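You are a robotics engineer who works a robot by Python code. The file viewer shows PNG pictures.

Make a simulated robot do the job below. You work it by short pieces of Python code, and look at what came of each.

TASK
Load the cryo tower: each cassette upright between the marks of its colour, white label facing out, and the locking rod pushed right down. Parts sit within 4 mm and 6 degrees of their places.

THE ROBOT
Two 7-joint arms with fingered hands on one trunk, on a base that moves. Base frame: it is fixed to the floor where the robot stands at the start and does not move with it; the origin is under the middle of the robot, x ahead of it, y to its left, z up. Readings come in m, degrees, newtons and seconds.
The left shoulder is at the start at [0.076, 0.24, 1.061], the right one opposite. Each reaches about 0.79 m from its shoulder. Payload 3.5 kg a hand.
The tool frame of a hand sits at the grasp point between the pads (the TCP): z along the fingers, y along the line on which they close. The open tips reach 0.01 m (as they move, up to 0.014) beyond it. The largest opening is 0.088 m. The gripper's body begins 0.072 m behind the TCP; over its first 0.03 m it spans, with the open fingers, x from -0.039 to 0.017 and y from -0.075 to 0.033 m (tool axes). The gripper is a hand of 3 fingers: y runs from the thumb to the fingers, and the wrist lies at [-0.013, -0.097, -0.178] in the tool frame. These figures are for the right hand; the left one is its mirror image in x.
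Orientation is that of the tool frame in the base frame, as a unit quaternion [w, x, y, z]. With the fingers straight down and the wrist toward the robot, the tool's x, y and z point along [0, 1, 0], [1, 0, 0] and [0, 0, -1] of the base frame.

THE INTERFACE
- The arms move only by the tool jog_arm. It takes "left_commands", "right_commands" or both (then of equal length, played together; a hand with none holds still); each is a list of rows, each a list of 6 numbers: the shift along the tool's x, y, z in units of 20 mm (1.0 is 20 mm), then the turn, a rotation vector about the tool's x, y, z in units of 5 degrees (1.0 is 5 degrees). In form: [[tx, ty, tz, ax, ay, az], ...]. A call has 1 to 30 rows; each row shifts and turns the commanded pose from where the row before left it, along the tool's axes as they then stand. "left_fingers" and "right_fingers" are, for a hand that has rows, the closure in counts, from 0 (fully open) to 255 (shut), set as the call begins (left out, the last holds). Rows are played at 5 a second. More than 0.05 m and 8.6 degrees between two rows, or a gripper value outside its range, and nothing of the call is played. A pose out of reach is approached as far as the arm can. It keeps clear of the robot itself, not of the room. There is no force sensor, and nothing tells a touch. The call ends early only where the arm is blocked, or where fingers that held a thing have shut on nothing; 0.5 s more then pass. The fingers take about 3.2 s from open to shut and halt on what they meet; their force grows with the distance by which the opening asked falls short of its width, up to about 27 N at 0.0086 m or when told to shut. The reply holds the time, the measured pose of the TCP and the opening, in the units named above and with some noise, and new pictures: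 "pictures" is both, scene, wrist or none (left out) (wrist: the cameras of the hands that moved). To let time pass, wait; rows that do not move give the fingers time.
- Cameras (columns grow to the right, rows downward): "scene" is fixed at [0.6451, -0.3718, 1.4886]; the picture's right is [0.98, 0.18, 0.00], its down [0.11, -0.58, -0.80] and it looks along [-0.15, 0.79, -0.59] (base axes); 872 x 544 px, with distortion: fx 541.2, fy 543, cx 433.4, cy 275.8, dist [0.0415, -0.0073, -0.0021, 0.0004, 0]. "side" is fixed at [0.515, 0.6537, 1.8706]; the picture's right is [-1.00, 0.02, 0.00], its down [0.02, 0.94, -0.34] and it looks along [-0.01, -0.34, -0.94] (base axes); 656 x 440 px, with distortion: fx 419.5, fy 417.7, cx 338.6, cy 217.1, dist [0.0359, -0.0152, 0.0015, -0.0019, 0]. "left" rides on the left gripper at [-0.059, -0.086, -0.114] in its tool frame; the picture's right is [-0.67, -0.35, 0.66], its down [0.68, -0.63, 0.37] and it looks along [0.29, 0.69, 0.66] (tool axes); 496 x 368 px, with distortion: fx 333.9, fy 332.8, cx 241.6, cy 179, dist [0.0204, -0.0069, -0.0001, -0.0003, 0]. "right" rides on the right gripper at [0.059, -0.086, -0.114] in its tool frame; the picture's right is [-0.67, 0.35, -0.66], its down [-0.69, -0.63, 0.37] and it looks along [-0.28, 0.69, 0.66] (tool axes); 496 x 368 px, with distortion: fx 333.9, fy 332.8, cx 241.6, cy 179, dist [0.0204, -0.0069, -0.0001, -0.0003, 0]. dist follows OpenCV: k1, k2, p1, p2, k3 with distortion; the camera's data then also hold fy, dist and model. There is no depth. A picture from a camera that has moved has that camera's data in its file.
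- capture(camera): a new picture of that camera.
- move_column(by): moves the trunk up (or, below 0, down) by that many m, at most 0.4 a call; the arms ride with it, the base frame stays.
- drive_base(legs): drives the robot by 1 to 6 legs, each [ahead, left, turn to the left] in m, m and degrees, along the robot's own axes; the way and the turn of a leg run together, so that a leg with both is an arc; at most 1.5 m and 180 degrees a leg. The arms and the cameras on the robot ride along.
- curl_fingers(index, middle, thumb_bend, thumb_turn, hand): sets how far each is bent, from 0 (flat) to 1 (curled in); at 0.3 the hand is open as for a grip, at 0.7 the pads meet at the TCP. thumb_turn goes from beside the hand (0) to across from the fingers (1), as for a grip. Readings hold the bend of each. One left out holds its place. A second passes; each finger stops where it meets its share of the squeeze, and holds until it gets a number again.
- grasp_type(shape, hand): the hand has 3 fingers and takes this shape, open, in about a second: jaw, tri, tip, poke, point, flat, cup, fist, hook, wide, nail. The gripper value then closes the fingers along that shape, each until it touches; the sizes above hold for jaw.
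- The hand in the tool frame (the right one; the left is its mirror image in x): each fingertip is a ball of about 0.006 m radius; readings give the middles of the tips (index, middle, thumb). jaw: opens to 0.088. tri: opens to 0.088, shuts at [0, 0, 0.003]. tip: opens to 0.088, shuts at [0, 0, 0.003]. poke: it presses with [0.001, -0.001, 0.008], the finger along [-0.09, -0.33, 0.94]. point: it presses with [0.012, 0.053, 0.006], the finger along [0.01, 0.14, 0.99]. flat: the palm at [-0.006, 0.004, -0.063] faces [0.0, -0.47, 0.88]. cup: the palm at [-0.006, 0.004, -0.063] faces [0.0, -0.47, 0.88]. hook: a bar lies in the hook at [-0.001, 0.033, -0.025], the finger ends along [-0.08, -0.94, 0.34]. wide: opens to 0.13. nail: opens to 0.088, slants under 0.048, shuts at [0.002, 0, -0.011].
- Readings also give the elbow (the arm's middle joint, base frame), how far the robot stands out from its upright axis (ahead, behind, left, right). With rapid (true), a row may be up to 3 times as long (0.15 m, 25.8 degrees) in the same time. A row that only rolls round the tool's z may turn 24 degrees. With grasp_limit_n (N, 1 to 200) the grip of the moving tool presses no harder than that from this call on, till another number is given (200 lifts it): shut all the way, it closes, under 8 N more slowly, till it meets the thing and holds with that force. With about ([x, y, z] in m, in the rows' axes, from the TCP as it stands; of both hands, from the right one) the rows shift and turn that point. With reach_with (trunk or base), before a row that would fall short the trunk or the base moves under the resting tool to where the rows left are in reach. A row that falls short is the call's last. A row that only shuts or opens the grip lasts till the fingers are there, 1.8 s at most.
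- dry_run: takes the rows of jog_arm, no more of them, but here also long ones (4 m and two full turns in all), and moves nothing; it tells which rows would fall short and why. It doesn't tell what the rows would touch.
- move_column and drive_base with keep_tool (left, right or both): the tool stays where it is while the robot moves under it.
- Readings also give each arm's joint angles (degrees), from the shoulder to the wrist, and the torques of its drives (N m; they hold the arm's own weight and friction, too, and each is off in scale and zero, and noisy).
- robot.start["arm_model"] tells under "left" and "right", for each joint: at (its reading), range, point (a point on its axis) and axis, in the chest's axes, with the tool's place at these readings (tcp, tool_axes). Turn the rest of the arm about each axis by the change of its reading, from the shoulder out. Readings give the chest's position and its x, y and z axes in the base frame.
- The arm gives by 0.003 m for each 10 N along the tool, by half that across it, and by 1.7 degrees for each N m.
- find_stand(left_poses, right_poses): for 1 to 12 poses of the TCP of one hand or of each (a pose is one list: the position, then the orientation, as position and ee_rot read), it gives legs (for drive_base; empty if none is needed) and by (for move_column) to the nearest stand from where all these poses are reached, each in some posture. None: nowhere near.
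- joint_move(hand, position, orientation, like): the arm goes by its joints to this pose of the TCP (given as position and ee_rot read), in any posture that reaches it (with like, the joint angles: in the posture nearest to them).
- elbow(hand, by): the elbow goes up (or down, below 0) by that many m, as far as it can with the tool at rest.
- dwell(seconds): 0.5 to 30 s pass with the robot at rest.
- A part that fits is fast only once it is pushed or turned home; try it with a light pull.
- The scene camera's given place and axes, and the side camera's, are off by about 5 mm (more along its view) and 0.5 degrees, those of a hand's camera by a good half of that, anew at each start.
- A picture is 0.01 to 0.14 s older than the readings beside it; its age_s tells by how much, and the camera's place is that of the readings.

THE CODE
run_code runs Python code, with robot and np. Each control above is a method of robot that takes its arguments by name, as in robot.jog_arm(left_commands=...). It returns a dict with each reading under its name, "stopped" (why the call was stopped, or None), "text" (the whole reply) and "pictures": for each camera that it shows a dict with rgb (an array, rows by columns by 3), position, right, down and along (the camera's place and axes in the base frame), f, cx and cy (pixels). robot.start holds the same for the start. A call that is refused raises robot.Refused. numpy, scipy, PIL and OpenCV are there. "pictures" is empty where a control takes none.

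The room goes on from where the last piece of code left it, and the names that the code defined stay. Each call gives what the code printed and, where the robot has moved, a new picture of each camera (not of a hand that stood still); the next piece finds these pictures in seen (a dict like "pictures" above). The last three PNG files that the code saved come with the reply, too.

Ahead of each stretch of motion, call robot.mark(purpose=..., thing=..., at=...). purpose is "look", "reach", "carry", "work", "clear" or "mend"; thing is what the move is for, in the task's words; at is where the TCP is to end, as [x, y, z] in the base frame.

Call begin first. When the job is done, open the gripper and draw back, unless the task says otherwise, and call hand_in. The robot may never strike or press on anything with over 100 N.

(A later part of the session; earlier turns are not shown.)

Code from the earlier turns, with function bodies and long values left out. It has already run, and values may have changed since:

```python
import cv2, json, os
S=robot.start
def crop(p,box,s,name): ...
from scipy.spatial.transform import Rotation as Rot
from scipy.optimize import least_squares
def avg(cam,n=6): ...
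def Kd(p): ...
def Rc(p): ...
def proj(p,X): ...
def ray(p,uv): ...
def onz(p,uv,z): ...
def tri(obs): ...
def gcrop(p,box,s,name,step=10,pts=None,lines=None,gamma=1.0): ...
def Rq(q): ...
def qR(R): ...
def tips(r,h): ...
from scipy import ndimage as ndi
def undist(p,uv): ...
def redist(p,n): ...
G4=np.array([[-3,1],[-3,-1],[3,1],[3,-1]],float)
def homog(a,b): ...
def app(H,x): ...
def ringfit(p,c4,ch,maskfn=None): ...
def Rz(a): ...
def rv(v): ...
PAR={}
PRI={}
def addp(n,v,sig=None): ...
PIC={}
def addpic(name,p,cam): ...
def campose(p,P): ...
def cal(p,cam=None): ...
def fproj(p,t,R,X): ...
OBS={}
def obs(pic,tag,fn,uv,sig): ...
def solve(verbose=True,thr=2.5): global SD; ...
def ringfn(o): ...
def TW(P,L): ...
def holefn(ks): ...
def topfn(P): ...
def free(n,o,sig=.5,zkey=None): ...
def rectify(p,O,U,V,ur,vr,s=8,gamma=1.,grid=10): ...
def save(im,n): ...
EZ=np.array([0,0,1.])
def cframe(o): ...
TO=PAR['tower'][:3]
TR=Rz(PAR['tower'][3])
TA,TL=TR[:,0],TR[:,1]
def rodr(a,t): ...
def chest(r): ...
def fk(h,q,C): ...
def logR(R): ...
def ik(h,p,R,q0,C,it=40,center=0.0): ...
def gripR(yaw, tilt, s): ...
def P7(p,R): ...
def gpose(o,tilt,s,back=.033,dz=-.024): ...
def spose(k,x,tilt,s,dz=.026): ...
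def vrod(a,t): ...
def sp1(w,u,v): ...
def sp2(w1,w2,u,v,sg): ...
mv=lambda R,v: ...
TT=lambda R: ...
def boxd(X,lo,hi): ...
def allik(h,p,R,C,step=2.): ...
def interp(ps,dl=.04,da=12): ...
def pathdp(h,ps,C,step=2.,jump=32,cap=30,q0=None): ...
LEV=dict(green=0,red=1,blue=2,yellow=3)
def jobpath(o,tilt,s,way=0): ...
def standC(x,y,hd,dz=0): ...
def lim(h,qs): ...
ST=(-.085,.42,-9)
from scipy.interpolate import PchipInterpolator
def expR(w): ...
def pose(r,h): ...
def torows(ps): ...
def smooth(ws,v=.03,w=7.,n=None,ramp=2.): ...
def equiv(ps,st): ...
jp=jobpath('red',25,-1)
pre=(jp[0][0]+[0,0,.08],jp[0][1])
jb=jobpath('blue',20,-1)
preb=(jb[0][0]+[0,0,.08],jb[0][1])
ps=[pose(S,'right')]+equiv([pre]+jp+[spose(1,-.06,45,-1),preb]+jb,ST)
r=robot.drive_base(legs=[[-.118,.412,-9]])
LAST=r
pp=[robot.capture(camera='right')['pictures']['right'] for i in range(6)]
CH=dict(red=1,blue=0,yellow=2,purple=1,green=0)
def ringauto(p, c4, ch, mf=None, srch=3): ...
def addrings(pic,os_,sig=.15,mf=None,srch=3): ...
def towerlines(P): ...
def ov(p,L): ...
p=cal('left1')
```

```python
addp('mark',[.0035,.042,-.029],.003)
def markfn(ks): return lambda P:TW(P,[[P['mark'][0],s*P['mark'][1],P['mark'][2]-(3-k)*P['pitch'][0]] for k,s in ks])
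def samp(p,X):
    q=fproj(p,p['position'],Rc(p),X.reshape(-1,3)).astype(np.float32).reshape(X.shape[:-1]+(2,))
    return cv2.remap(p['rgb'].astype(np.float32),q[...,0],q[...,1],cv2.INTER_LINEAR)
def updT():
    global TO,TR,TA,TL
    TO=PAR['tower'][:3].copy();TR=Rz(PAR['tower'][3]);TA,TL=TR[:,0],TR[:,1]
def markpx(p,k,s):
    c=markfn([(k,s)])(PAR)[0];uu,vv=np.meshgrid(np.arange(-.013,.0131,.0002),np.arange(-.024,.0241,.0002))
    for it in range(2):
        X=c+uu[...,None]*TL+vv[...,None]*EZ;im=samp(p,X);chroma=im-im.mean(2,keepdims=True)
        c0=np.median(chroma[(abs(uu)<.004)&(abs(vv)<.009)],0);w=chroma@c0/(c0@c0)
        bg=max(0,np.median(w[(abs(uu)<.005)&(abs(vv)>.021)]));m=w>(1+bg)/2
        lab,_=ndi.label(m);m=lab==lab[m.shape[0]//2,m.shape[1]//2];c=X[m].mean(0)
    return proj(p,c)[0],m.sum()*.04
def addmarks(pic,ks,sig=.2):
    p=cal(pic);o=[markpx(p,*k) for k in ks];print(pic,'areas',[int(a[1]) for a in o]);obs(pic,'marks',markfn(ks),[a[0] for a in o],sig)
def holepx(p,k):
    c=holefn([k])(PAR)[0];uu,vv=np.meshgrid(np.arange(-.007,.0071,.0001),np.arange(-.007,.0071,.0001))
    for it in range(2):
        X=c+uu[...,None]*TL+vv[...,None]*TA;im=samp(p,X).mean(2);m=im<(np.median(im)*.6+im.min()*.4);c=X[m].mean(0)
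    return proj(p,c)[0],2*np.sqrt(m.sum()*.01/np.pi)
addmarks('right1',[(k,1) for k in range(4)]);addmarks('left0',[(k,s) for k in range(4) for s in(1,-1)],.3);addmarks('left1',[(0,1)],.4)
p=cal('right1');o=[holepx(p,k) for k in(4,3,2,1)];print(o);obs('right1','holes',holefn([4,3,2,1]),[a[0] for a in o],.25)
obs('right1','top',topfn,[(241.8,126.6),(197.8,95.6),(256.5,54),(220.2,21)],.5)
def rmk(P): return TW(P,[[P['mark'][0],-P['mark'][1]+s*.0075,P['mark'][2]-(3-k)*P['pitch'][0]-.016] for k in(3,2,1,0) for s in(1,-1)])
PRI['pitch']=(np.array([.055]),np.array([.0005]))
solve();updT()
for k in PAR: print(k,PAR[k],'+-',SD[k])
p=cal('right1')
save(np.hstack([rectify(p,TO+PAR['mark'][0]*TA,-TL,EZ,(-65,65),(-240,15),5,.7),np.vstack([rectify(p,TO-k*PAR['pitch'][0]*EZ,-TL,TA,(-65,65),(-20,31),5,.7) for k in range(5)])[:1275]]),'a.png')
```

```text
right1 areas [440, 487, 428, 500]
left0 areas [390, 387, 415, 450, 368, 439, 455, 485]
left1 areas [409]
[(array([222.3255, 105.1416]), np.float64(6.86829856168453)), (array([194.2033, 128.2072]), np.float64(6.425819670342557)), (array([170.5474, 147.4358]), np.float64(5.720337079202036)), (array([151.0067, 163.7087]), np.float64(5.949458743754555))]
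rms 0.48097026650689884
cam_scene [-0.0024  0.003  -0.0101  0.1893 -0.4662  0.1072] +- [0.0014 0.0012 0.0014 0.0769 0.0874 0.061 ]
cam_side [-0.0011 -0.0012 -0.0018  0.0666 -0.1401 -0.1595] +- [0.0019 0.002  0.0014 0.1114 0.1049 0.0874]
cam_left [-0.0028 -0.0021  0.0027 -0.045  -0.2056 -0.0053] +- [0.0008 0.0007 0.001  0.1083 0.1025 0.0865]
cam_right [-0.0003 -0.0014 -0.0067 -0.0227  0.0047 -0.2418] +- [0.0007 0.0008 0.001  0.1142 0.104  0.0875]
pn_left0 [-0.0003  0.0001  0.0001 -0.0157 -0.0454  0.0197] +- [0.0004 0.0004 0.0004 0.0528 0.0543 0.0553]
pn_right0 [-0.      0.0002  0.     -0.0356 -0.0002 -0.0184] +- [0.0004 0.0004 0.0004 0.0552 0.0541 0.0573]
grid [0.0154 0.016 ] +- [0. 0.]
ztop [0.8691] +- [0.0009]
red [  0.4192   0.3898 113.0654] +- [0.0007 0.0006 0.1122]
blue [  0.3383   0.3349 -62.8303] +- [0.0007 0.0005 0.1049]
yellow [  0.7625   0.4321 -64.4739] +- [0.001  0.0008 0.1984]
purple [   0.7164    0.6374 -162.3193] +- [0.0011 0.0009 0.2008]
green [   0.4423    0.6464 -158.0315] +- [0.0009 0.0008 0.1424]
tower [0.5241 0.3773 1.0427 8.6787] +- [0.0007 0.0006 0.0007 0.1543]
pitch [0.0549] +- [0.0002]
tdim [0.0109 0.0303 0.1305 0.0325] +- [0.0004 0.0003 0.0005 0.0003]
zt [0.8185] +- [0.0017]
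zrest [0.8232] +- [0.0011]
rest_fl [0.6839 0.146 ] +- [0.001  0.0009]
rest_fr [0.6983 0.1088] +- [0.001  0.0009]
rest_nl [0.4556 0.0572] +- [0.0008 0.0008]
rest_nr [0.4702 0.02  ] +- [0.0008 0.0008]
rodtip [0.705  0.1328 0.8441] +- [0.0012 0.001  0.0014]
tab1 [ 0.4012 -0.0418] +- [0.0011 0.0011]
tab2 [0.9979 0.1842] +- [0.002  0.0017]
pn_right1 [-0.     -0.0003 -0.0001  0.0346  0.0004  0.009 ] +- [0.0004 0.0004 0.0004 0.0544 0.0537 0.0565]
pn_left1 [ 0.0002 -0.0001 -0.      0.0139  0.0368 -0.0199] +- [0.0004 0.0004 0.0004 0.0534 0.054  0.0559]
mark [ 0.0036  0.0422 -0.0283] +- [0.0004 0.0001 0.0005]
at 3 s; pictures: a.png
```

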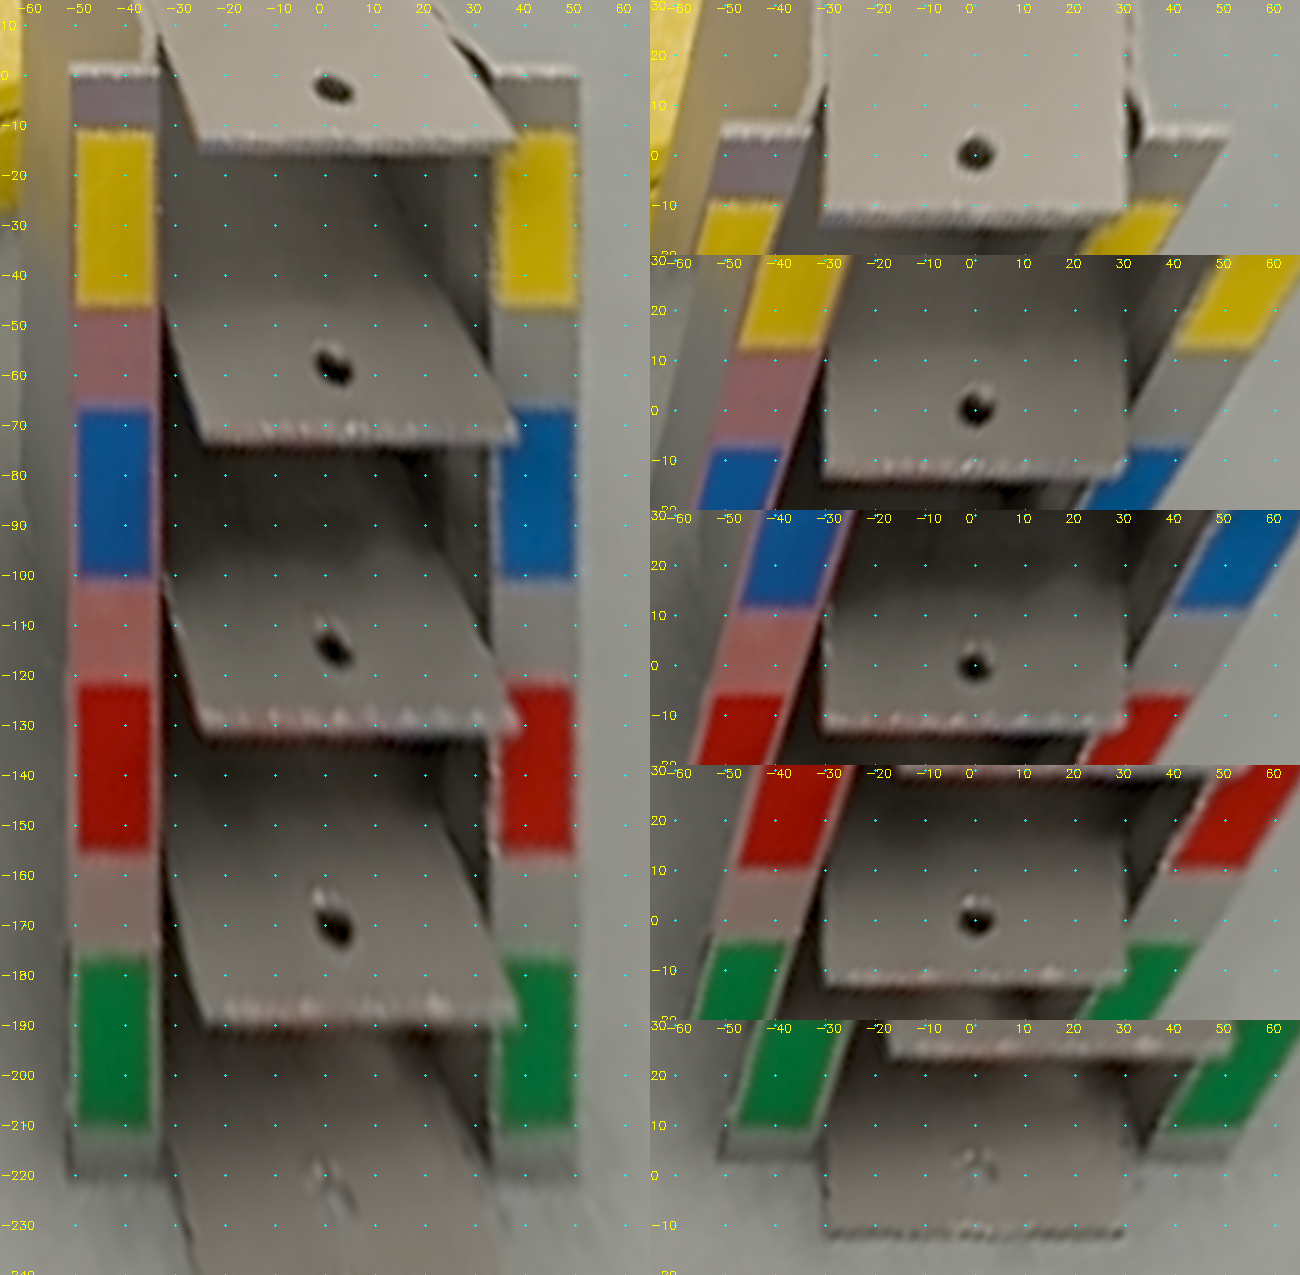

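```python
CMD={h:pose(LAST,h) for h in('left','right')}
def report(h,r=None):
    r=r or LAST;p,R=pose(r,h)
    print(h,'t',r['t'],'stopped',r['stopped'],'pos',p,'err mm',np.round((p-CMD[h][0])*1e3,1),'deg',np.round(np.degrees(logR(R@CMD[h][1].T)),2),'w',r[h+'_width'],'q',r[h+'_joint angles'],'tq',r[h+'_joint torques'],'chest',r['chest position'])
def play(h,ps,fingers=None,check=True,**kw):
    global LAST
    rows=torows(ps);assert len(rows)<=30,len(rows)
    if check:
        d=robot.dry_run(**{h+'_commands':rows})['text']
        if not d.startswith('every row is in reach'): raise RuntimeError(d)
    if fingers is not None: kw[h+'_fingers']=fingers
    LAST=robot.jog_arm(**{h+'_commands':rows},**kw);CMD[h]=ps[-1];report(h)
    if LAST['stopped']: print(LAST['text']); raise RuntimeError('stopped')
    return LAST
def go(h,ws,fingers=None,v=.03,w=7.,n=None,ramp=2.,**kw): return play(h,smooth([CMD[h]]+list(ws),v,w,n,ramp),fingers,**kw)
def mark(pu,th,p): robot.mark(purpose=pu,thing=th,at=[float(x) for x in p])
gp,gR=gpose('red',25,-1,.030,-.020)
mark('reach','red cassette',gp)
R0=CMD['right'][1]
go('right',[(gp+[-.012,0,.10],expR(.9*logR(gR@R0.T))@R0),(gp+[0,0,.05],gR)],fingers=42)
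print(LAST['text'])
```

```text
right t 6.7 stopped None pos [0.4332 0.3629 0.9008] err mm [2.3 0.7 1.7] deg [-0.13 -0.25 -0.22] w 0.0724 q [95.4, 53.8, -76.3, 105.9, -113.9, 48.8, -137.6] tq [13.44, 3.59, 6.77, -0.07, 0.06, -0.4, 0.03] chest [-0.0449, 0.4241, 1.0679]
t: 6.7
left_position: [0.2792, 0.7507, 1.1911]
left_ee_rot: [0.0, 0.759, 0.651, -0.001]
left_width: 0.0876
left_shape: jaw
left_bend: [0.3, 0.3, 0.3, 0.97]
left_fingertips: [[-0.0053, 0.0491, 0.0015], [0.0091, 0.0497, 0.0036], [-0.0002, -0.0506, 0.0012]]
left_joint angles: [-17.5, 102.3, 95.0, 113.9, 164.3, -140.8, 92.8]
left_joint torques: [2.93, 7.61, 2.18, -2.8, -0.32, 0.25, -0.06]
left_elbow: [0.0851, 0.9365, 1.1516]
right_position: [0.4332, 0.3629, 0.9008]
right_ee_rot: [-0.178, 0.54, 0.814, 0.12]
right_width: 0.0724
right_shape: jaw
right_bend: [0.37, 0.36, 0.38, 0.98]
right_fingertips: [[0.0048, 0.0416, 0.0047], [-0.0084, 0.0425, 0.0033], [0.0003, -0.0431, 0.0026]]
right_joint angles: [95.4, 53.8, -76.3, 105.9, -113.9, 48.8, -137.6]
right_joint torques: [13.44, 3.59, 6.77, -0.07, 0.06, -0.4, 0.03]
right_elbow: [0.22, 0.0031, 1.0871]
right joints allow a turn about the tool's z of: [180.0, -10.0]
trunk travel left (down, up): [-0.15, 0.304]
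robot x, y, heading: [-0.09, 0.4289, -8.7]
stands out: [0.596, 0.248, 0.596, 0.436]
chest position: [-0.0449, 0.4241, 1.0679]
chest axes: [[0.9583, -0.1481, -0.2444], [0.1525, 0.9883, -0.001], [0.2417, -0.0363, 0.9697]]
at 7 s; pictures: scene, right, side
```

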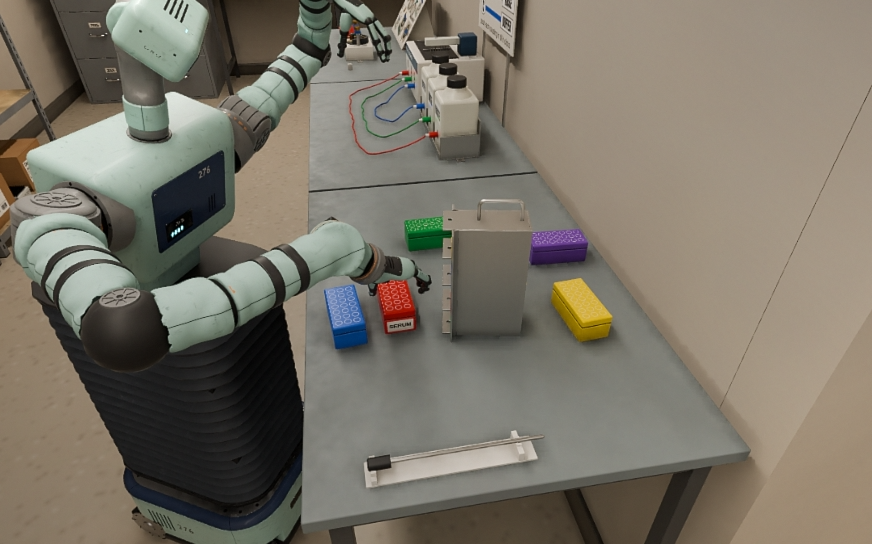

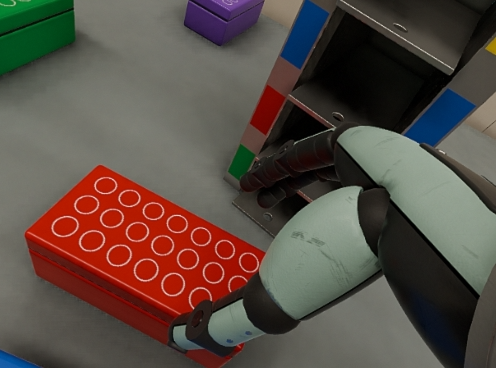

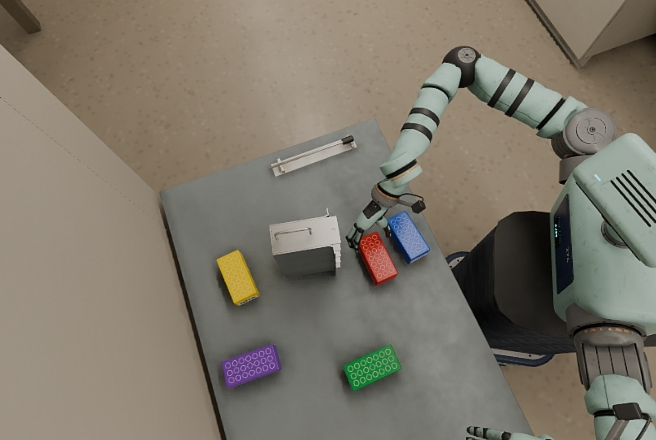

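```python
def colmask(p,o,k=7):
    im=ndi.gaussian_filter(p['rgb'].astype(float),(.7,.7,0));R,G,B=im.transpose(2,0,1)
    m={'red':(R>1.8*G+15)&(R>1.8*B),'blue':(B>1.45*R+15)&(B>1.15*G),'green':(G>1.6*R+10)&(G>1.35*B),'yellow':(R>1.45*B+15)&(G>1.3*B+10)}[o]
    m=cv2.morphologyEx(m.astype(np.uint8),cv2.MORPH_CLOSE,np.ones((k,k),np.uint8));m=cv2.erode(m,np.ones((3,3),np.uint8))>0
    return lambda uv:m[uv[:,1],uv[:,0]]
addpic('right2',avg('right',6),'right')
addrings('right2',['red'],mf=colmask(PIC['right2'],'red'),srch=5,sig=.25)
addmarks('right2',[(1,1),(2,1)],.3)
p=cal('right2');print(OBS['right2','marks'][1]-proj(p,OBS['right2','marks'][0](PAR)))
solve();updT()
for k in['cam_right','pn_right2','pn_right1','tower','red','ztop','mark','pitch']: print(k,PAR[k],'+-',SD[k])
def boxlines(O,R):
    c=lambda i,j,k:O+R@[.06*i,.028*j,-.048*k-.0003];L=[]
    for a in(1,-1):
        for k in(0,1): L+=[np.array([c(-1,a,k),c(1,a,k)]),np.array([c(a,-1,k),c(a,1,k)])]
        for b in(1,-1): L.append(np.array([c(a,b,0),c(a,b,1)]))
    return L
p=cal('right2');gcrop(p,(0,0,496,368),3,'a.png',step=0,gamma=.7,lines=ov(p,towerlines(PAR)+boxlines(cframe('red')[0],Rz(PAR['red'][2]))),pts=proj(p,np.vstack([holefn(range(3))(PAR),tips(LAST,'right')])))
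save(np.vstack([rectify(p,TO-k*PAR['pitch'][0]*EZ,-TL,TA,(-45,45),(-20,15),12,.6,5) for k in(2,3,4)]),'b.png')
```

```text
right2 red [ 2.3 -0.7  2.2 -0.9  1.9 -1.4  2.  -1.3] [0.3646 0.026 ] 0.89
right2 areas [511, 487]
[[ 2.1341 -0.5994]
 [ 2.5516 -0.9734]]
rms 0.4864366352856122
cam_right [-0.0007 -0.0012 -0.0062  0.0054  0.0401 -0.2392] +- [0.0005 0.0006 0.0007 0.099  0.0876 0.079 ]
pn_right2 [-0.0003  0.0002  0.0001 -0.0084 -0.0344 -0.0352] +- [0.0004 0.0003 0.0004 0.0565 0.0574 0.0523]
pn_right1 [ 0.0002 -0.0004 -0.0002  0.0386  0.0304  0.0395] +- [0.0004 0.0004 0.0004 0.0528 0.0521 0.0515]
tower [0.5244 0.377  1.0428 8.6501] +- [0.0006 0.0005 0.0006 0.149 ]
red [  0.4196   0.3896 113.0098] +- [0.0006 0.0004 0.0991]
ztop [0.8695] +- [0.0007]
mark [ 0.0038  0.0421 -0.0285] +- [0.0003 0.0001 0.0003]
pitch [0.0549] +- [0.0001]
at 7 s; pictures: a.png, b.png
```

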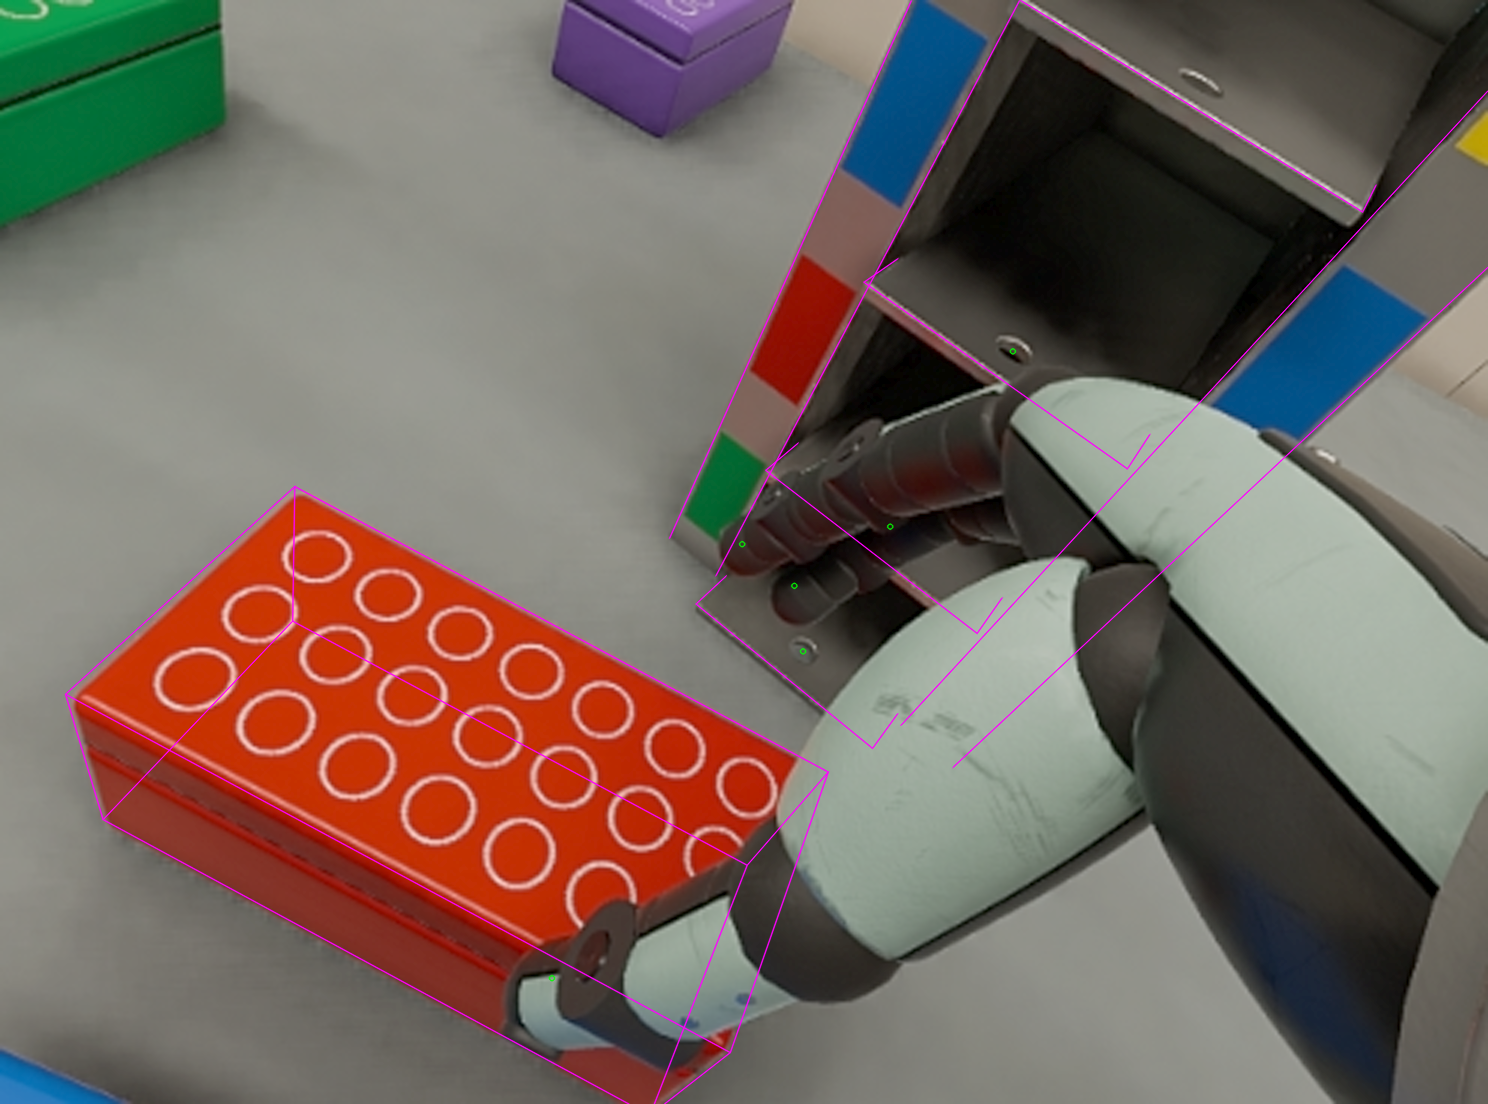

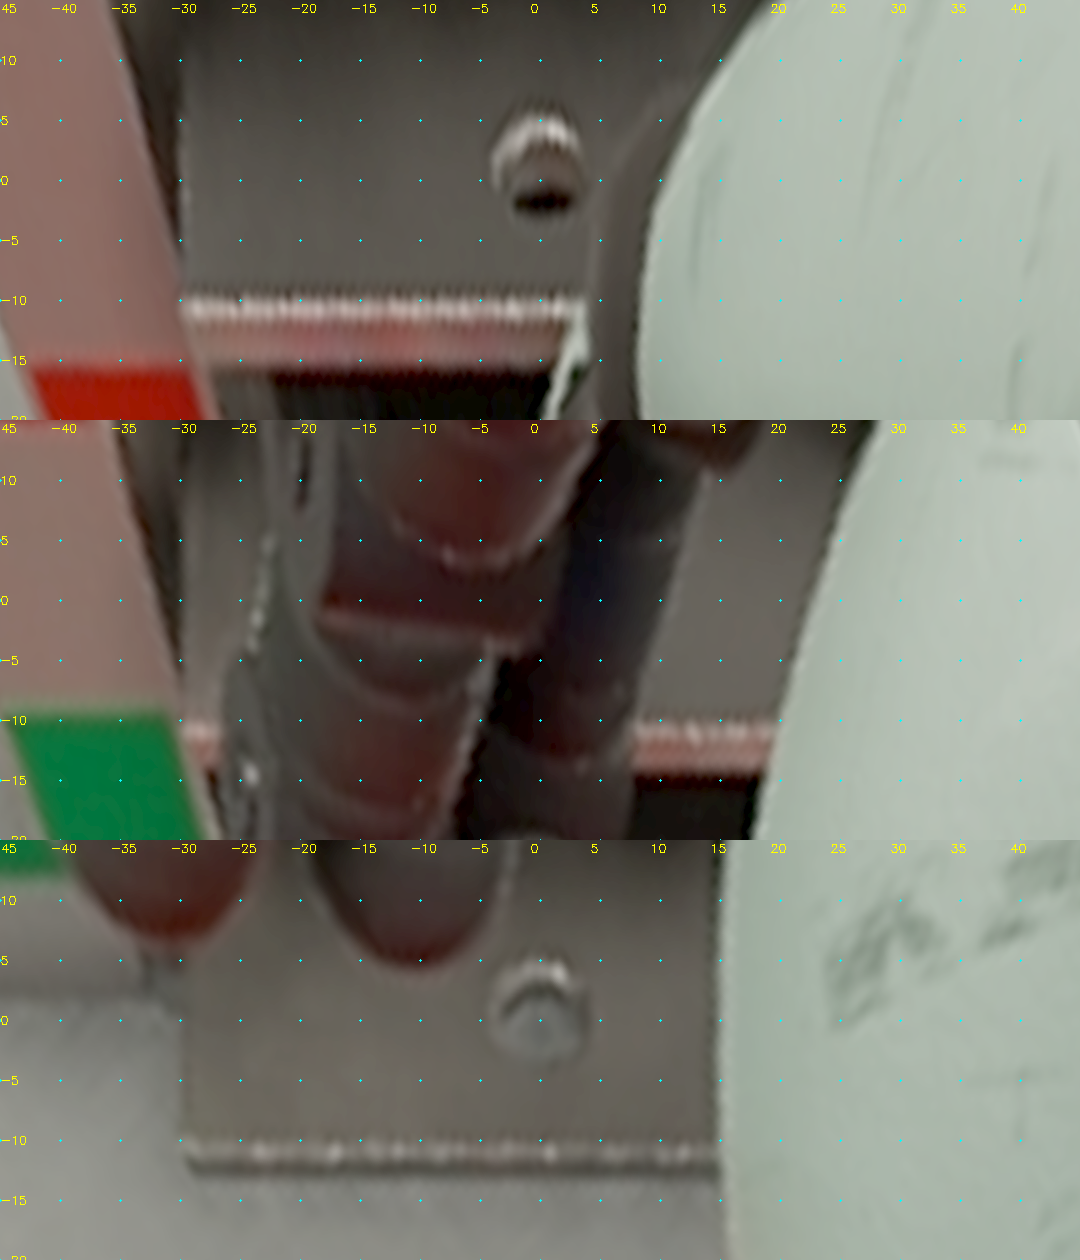

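```python
def go(h,ws,fingers=None,v=.03,w=7.,n=None,ramp=2.,**kw): return play(h,smooth([pose(LAST,h)]+list(ws),v,w,n,ramp),fingers,**kw)
def grip(h,c,**kw):
    global LAST
    LAST=robot.jog_arm(**{h+'_commands':[[0]*6],h+'_fingers':c},**kw);report(h);print(LAST[h+'_fingertips'])
gp,gR=gpose('red',25,-1,.030,-.020)
go('right',[(gp,gR)],v=.016)
grip('right',255)
```

```text
right t 8.2 stopped None pos [0.4304 0.3608 0.8504] err mm [-0.9 -1.2  0.9] deg [ 0.27 -0.03  0.36] w 0.0724 q [89.9, 52.0, -78.2, 105.1, -118.7, 44.2, -135.8] tq [12.72, 4.43, 6.6, 0.37, 0.05, -0.44, 0.04] chest [-0.0448, 0.4241, 1.0679]
right t 9.7 stopped None pos [0.4304 0.3608 0.8506] err mm [-0.9 -1.2  1.1] deg [ 0.27 -0.03  0.36] w 0.047 q [89.9, 52.1, -78.2, 105.1, -118.6, 44.2, -135.8] tq [13.14, 4.19, 6.55, 0.5, 0.07, -0.41, 0.03] chest [-0.0448, 0.4241, 1.0679]
[[0.0053, 0.034, 0.0027], [-0.0096, 0.0345, 0.0034], [0.0, -0.0303, 0.0033]]
at 10 s; pictures: scene, right, side
```

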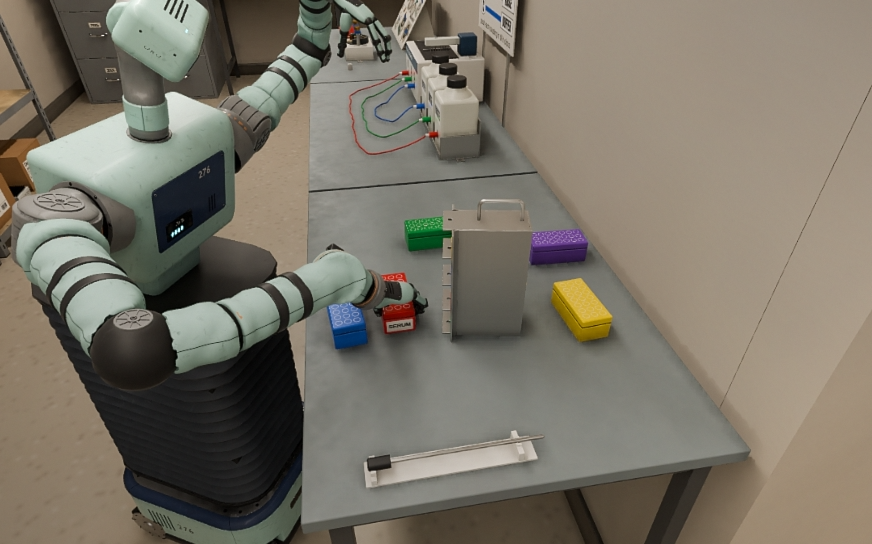

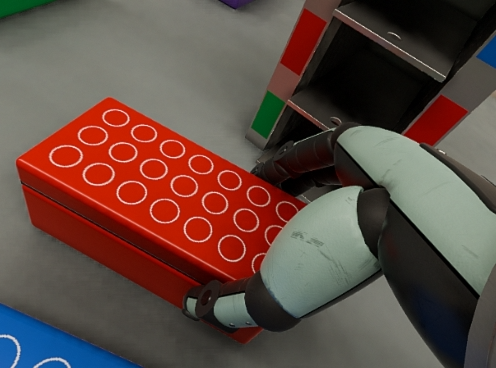

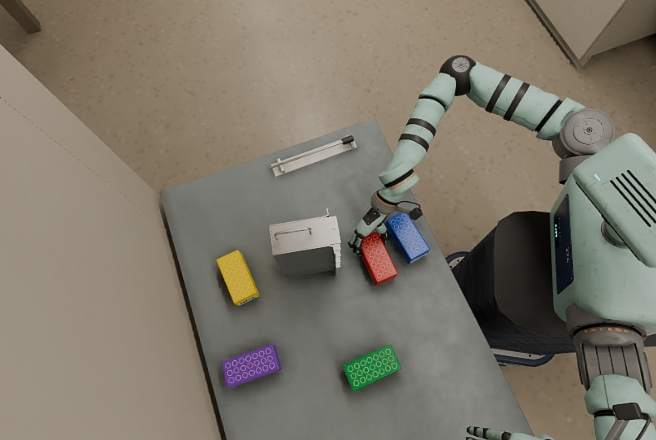

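```python
G3=lambda:np.c_[G4*PAR['grid'],np.zeros(4)]
def caspose(o,pics,O,R,srch=6,coarse=True,verbose=True,umax=.054):
    O=O.copy();R=R.copy();gr=PAR['grid']
    if coarse:
        p=pics[0];c4=proj(p,O+G3()@R.T);q,x,e=ringauto(p,c4,CH[o],colmask(p,o),srch)
        s=least_squares(lambda x:np.r_[(proj(p,O+x[:3]*1e-3+G3()@(rv(x[3:])@R).T)-q).ravel(),x*.01],np.zeros(6));O=O+s.x[:3]*1e-3;R=rv(s.x[3:])@R
    D=[]
    for p in pics:
        h,w=p['rgb'].shape[:2];c4=proj(p,O+(G3()*[1.3,1.8,1])@R.T);yy,xx=np.mgrid[0:h,0:w];uv=np.c_[xx.ravel(),yy.ravel()]
        uv=uv[((uv>=c4.min(0))&(uv<=c4.max(0))).all(1)];d=np.c_[undist(p,uv),np.ones(len(uv))]@Rc(p)
        c=(p['position']-O)@R;dl=d@R;g=c-dl*(c[2]/dl[:,2:]);m=(g[:,0]>-.054)&(g[:,0]<umax)&(abs(g[:,1])<.0235)&colmask(p,o)(uv)
        D.append((p,d[m],p['rgb'][uv[m,1],uv[m,0],CH[o]].astype(float)))
    def res(x,rep=False):
        O1=O+x[:3]*1e-3;R1=rv(x[3:6])@R;out=[]
        for i,(p,d,val) in enumerate(D):
            c=(p['position']-O1)@R1;dl=d@R1;g=(c-dl*(c[2]/dl[:,2:]))[:,:2];t=0
            for du in(-1,0,1):
                for dv in(-1,0,1):
                    cc=np.round(g/gr)+[du,dv];t=t+((abs(cc[:,0])<=3)&(abs(cc[:,1])<=1))*np.exp(-.5*((np.linalg.norm(g-cc*gr,axis=1)*1e3-5.55)/x[6+i])**2)
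            B=np.c_[t,np.ones(len(t)),g*20,(g*20)**2];e=B@np.linalg.lstsq(B,val,rcond=None)[0]-val;out.append(e)
            if rep: print('  fit',p['cam'],len(e),round(1-np.var(e)/np.var(val),2),end='')
        return np.concatenate(out)
    s=least_squares(res,np.r_[np.zeros(6)+1e-3,np.ones(len(D))*1.],loss='soft_l1',f_scale=10,diff_step=None)
    if verbose: res(s.x,True);print()
    return O+s.x[:3]*1e-3,rv(s.x[3:6])@R
def floorz(k): return TO[2]-(4-k)*PAR['pitch'][0]
def inslot(o,O,R):
    k=LEV[o];f=lambda u:(TR.T@(O+R@[u,0,-.0483]-np.r_[TO[:2],floorz(k)]))*1e3
    print(o,'bottom: far end',np.round(f(.06),1),'label end',np.round(f(-.06),1),'roll,pitch,yaw',np.round(np.degrees(logR(TR.T@R)),2))
def hold(h,O,R):
    p,Q=pose(LAST,h);return Q.T@(O-p),Q.T@R
def held(h,H):
    p,Q=pose(LAST,h);return p+Q@H[0],Q@H[1]
def tool_for(H,O,R):
    Q=R@H[1].T;return O-Q@H[0],Q
def slotpose(o,xfar,gap=.002,dy=0): return np.r_[TO[:2],floorz(LEV[o])+gap+.0483]+(xfar-.06)*TA+dy*TL,TR.copy()
p=cal(avg('right',3),'right');O0,R0=cframe('red')[0],Rz(PAR['red'][2]);O,R=caspose('red',[p],O0,R0)
print((O-O0)@R0*1e3,np.degrees(logR(R0.T@R)));H=hold('right',O,R)
pp,pR=tool_for(H,*slotpose('red',-.026));p0,Q0=pose(LAST,'right')
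mark('carry','red cassette',tool_for(H,*slotpose('red',.066))[0])
mid=lambda f:expR(f*logR(pR@Q0.T))@Q0
go('right',[(p0+[-.002,0,.045],mid(.03)),(np.r_[pp[:2]-.002*TA[:2],pp[2]+.008],mid(.45)),(pp,pR)],v=.016,w=7)
p=cal(avg('right',3),'right');O,R=caspose('red',[p],*held('right',H));inslot('red',*held('right',H));inslot('red',O,R)
```

```text
fit right 19649 0.91
[-0.5684  1.0215 -0.2533] [-0.2185  0.0728 -0.7966]
right t 13.9 stopped None pos [0.4083 0.3595 0.9103] err mm [-1.2 -0.   0.5] deg [-0.18  0.26 -0.07] w 0.0458 q [125.4, 25.0, -98.7, 102.6, -140.9, 121.4, -40.9] tq [13.28, 5.05, 5.4, -1.44, -0.34, 0.07, 0.09] chest [-0.0445, 0.4246, 1.0683]
  fit right 19244 0.74
red bottom: far end [-27.4  -0.    2. ] label end [-147.4    0.1    2.6] roll,pitch,yaw [-0.13  0.28 -0.07]
red bottom: far end [-29.8  -0.2  -3.4] label end [-149.6   -1.4    3.5] roll,pitch,yaw [-0.52  3.29  0.56]
at 14 s; pictures: scene, right, side
```

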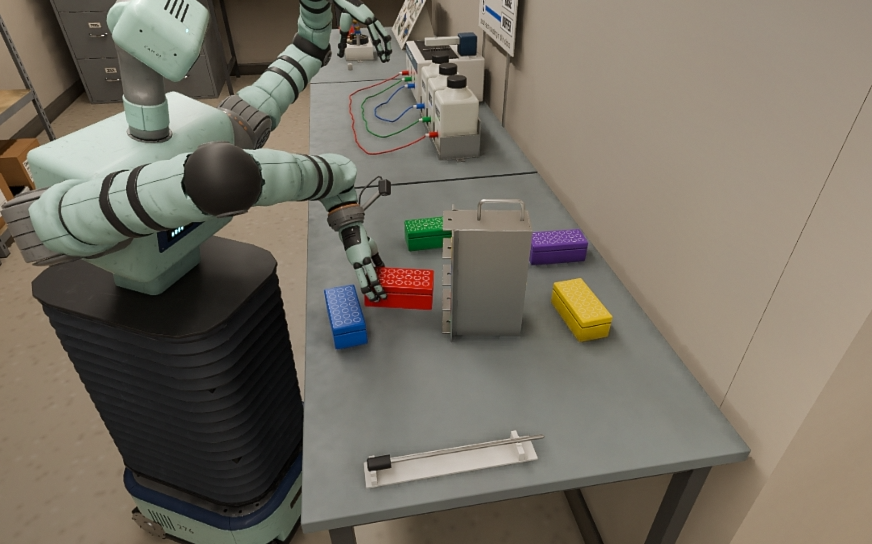

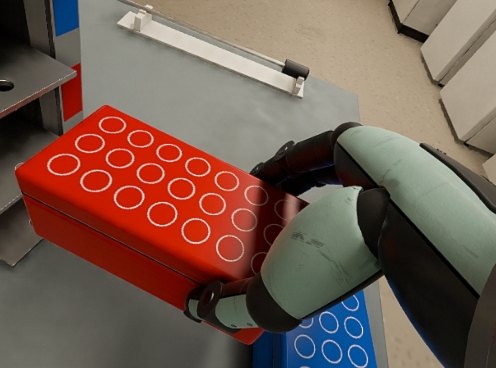

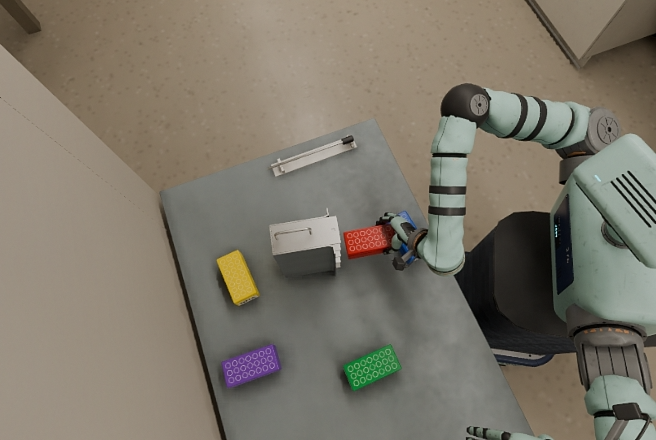

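```python
pr,ps_,pd=cal(avg('right',3),'right'),cal(avg('scene',4),'scene'),cal(avg('side',4),'side')
O1,R1=caspose('red',[pr],O,R);inslot('red',O1,R1)
O2,R2=caspose('red',[ps_,pd],O,R,coarse=False);inslot('red',O2,R2)
L=towerlines(PAR)+boxlines(O1,R1)
gcrop(pr,(0,0,496,368),3,'a.png',step=0,gamma=.7,lines=ov(pr,[l for l in L if (((l-pr['position'])@pr['along'])>.08).all()]),pts=proj(pr,np.vstack([ringfn('blue')(PAR),PAR['rodtip'],np.r_[PAR['rest_fl'],PAR['zrest']],np.r_[PAR['rest_nl'],PAR['zrest']]])))
gcrop(ps_,(350,240,480,340),10,'b.png',step=0,lines=ov(ps_,L))
gcrop(pd,(310,200,420,280),10,'c.png',step=0,lines=ov(pd,L))
```

```text
fit right 19246 0.74
red bottom: far end [-29.8  -0.2  -3.4] label end [-149.6   -1.4    3.5] roll,pitch,yaw [-0.51  3.29  0.56]
  fit scene 775 0.75  fit side 814 0.74
red bottom: far end [-29.6  -1.6  -2.9] label end [-149.4   -2.9    3.9] roll,pitch,yaw [-0.02  3.28  0.59]
at 14 s; pictures: a.png, b.png, c.png
```

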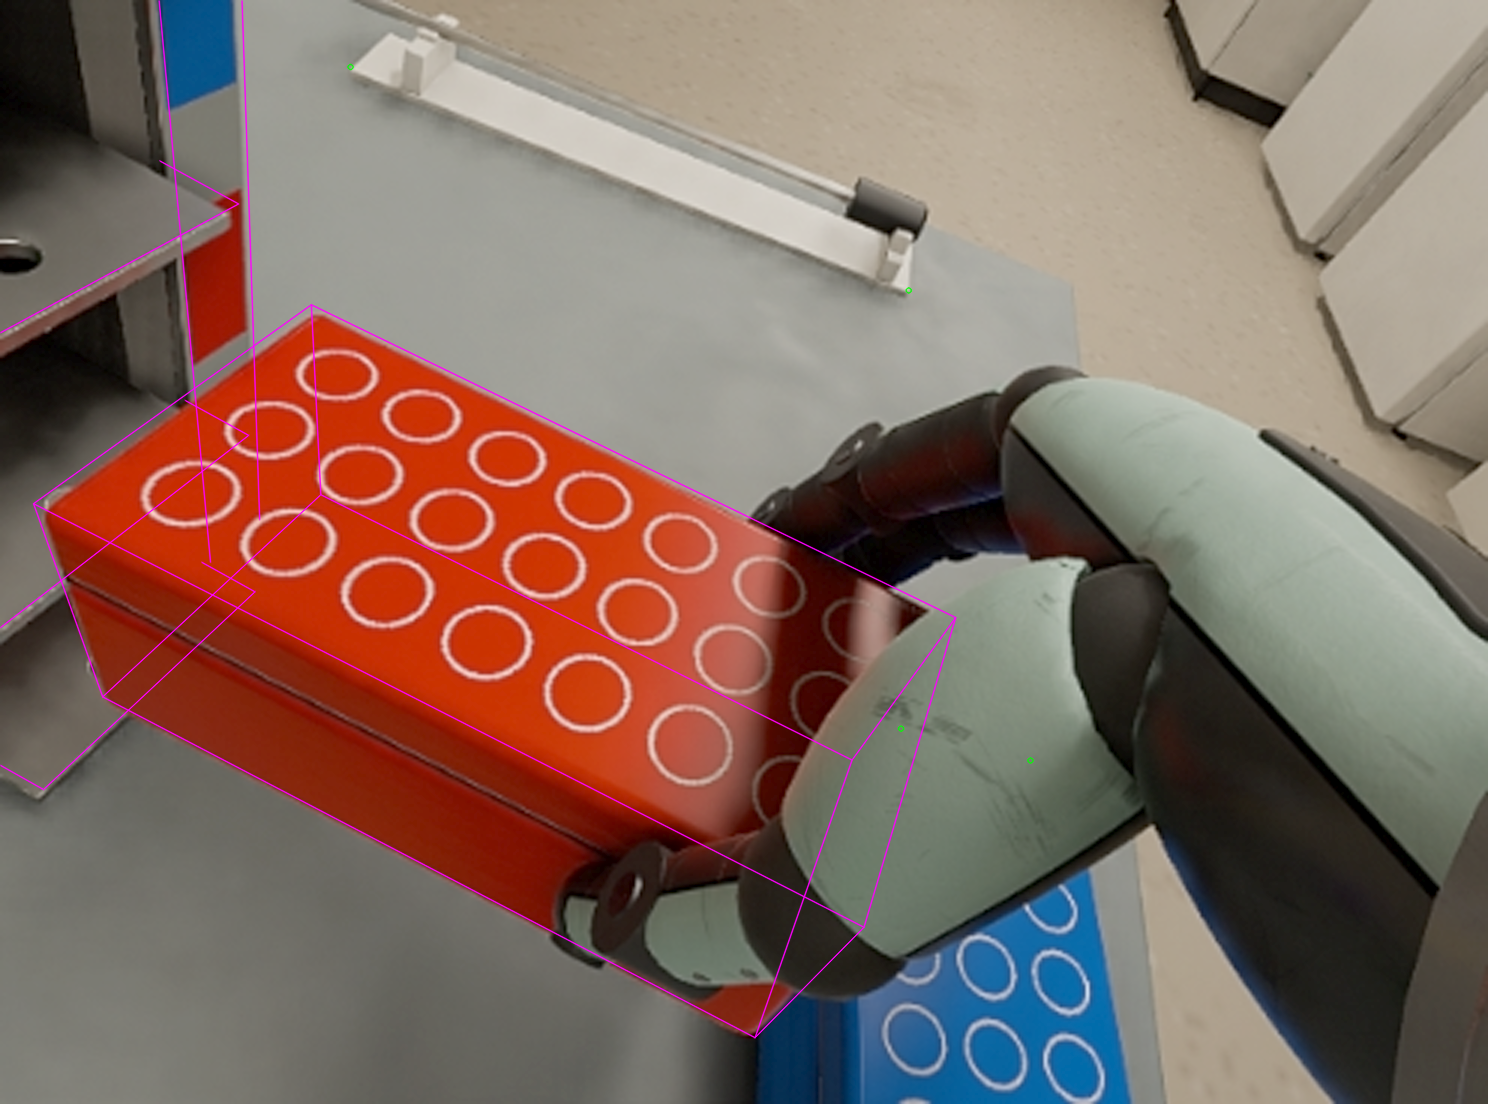

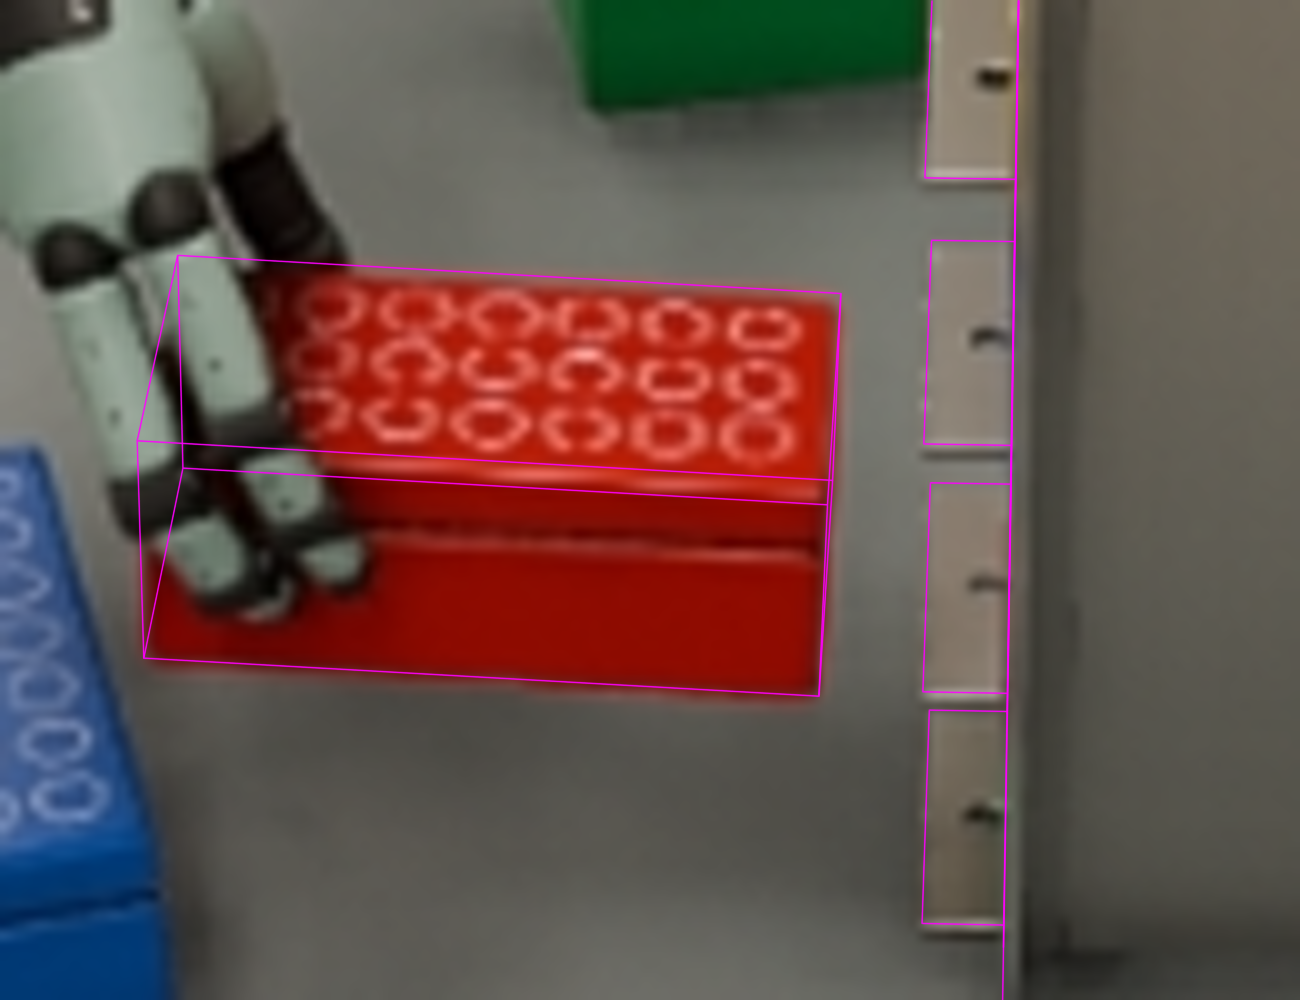

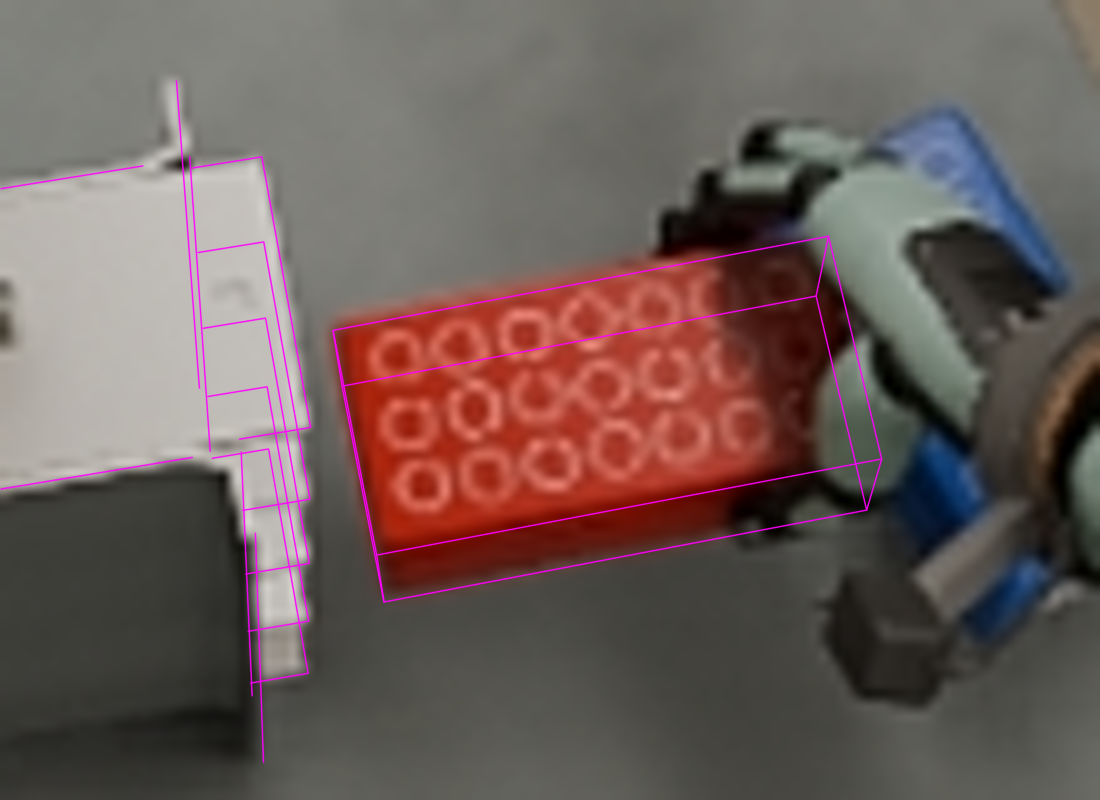

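```python
def measure(h,o,H,fixed=('scene','side'),hand=True,umax=.054,srch=6):
    global pr,PF
    O,R=held(h,H);out=[]
    if hand:
        pr=cal(avg(h,3),h);O,R=caspose(o,[pr],O,R,umax=umax,srch=srch,coarse=umax>.03);inslot(o,O,R);out.append((O,R))
    if fixed:
        PF=[cal(avg(c,4),c) for c in fixed];O,R=caspose(o,PF,O,R,coarse=not hand,umax=umax,srch=2.5);inslot(o,O,R);out.append((O,R))
    return out
H=hold('right',O2,R2@rv([-.15,0,0]))
go('right',[tool_for(H,*slotpose('red',-.015,.0022))],v=.007,w=1.5)
M=measure('right','red',H)
```

```text
right t 15.2 stopped None pos [0.4211 0.3652 0.91  ] err mm [ 0.6  1.2 -0.4] deg [-0.23 -0.07 -0.07] w 0.0458 q [125.3, 23.6, -99.4, 100.6, -142.9, 120.8, -38.9] tq [13.41, 5.07, 5.0, -1.51, -0.31, 0.11, 0.07] chest [-0.0446, 0.4245, 1.0683]
  fit right 17555 0.72
red bottom: far end [-14.1   1.7   2.9] label end [-134.1    2.5    2.8] roll,pitch,yaw [-0.41 -0.05 -0.37]
  fit scene 790 0.77  fit side 428 0.82
red bottom: far end [-14.7  -0.5   2.6] label end [-134.7    0.2    2.9] roll,pitch,yaw [-1.08  0.14 -0.3 ]
at 15 s; pictures: scene, right, side
```

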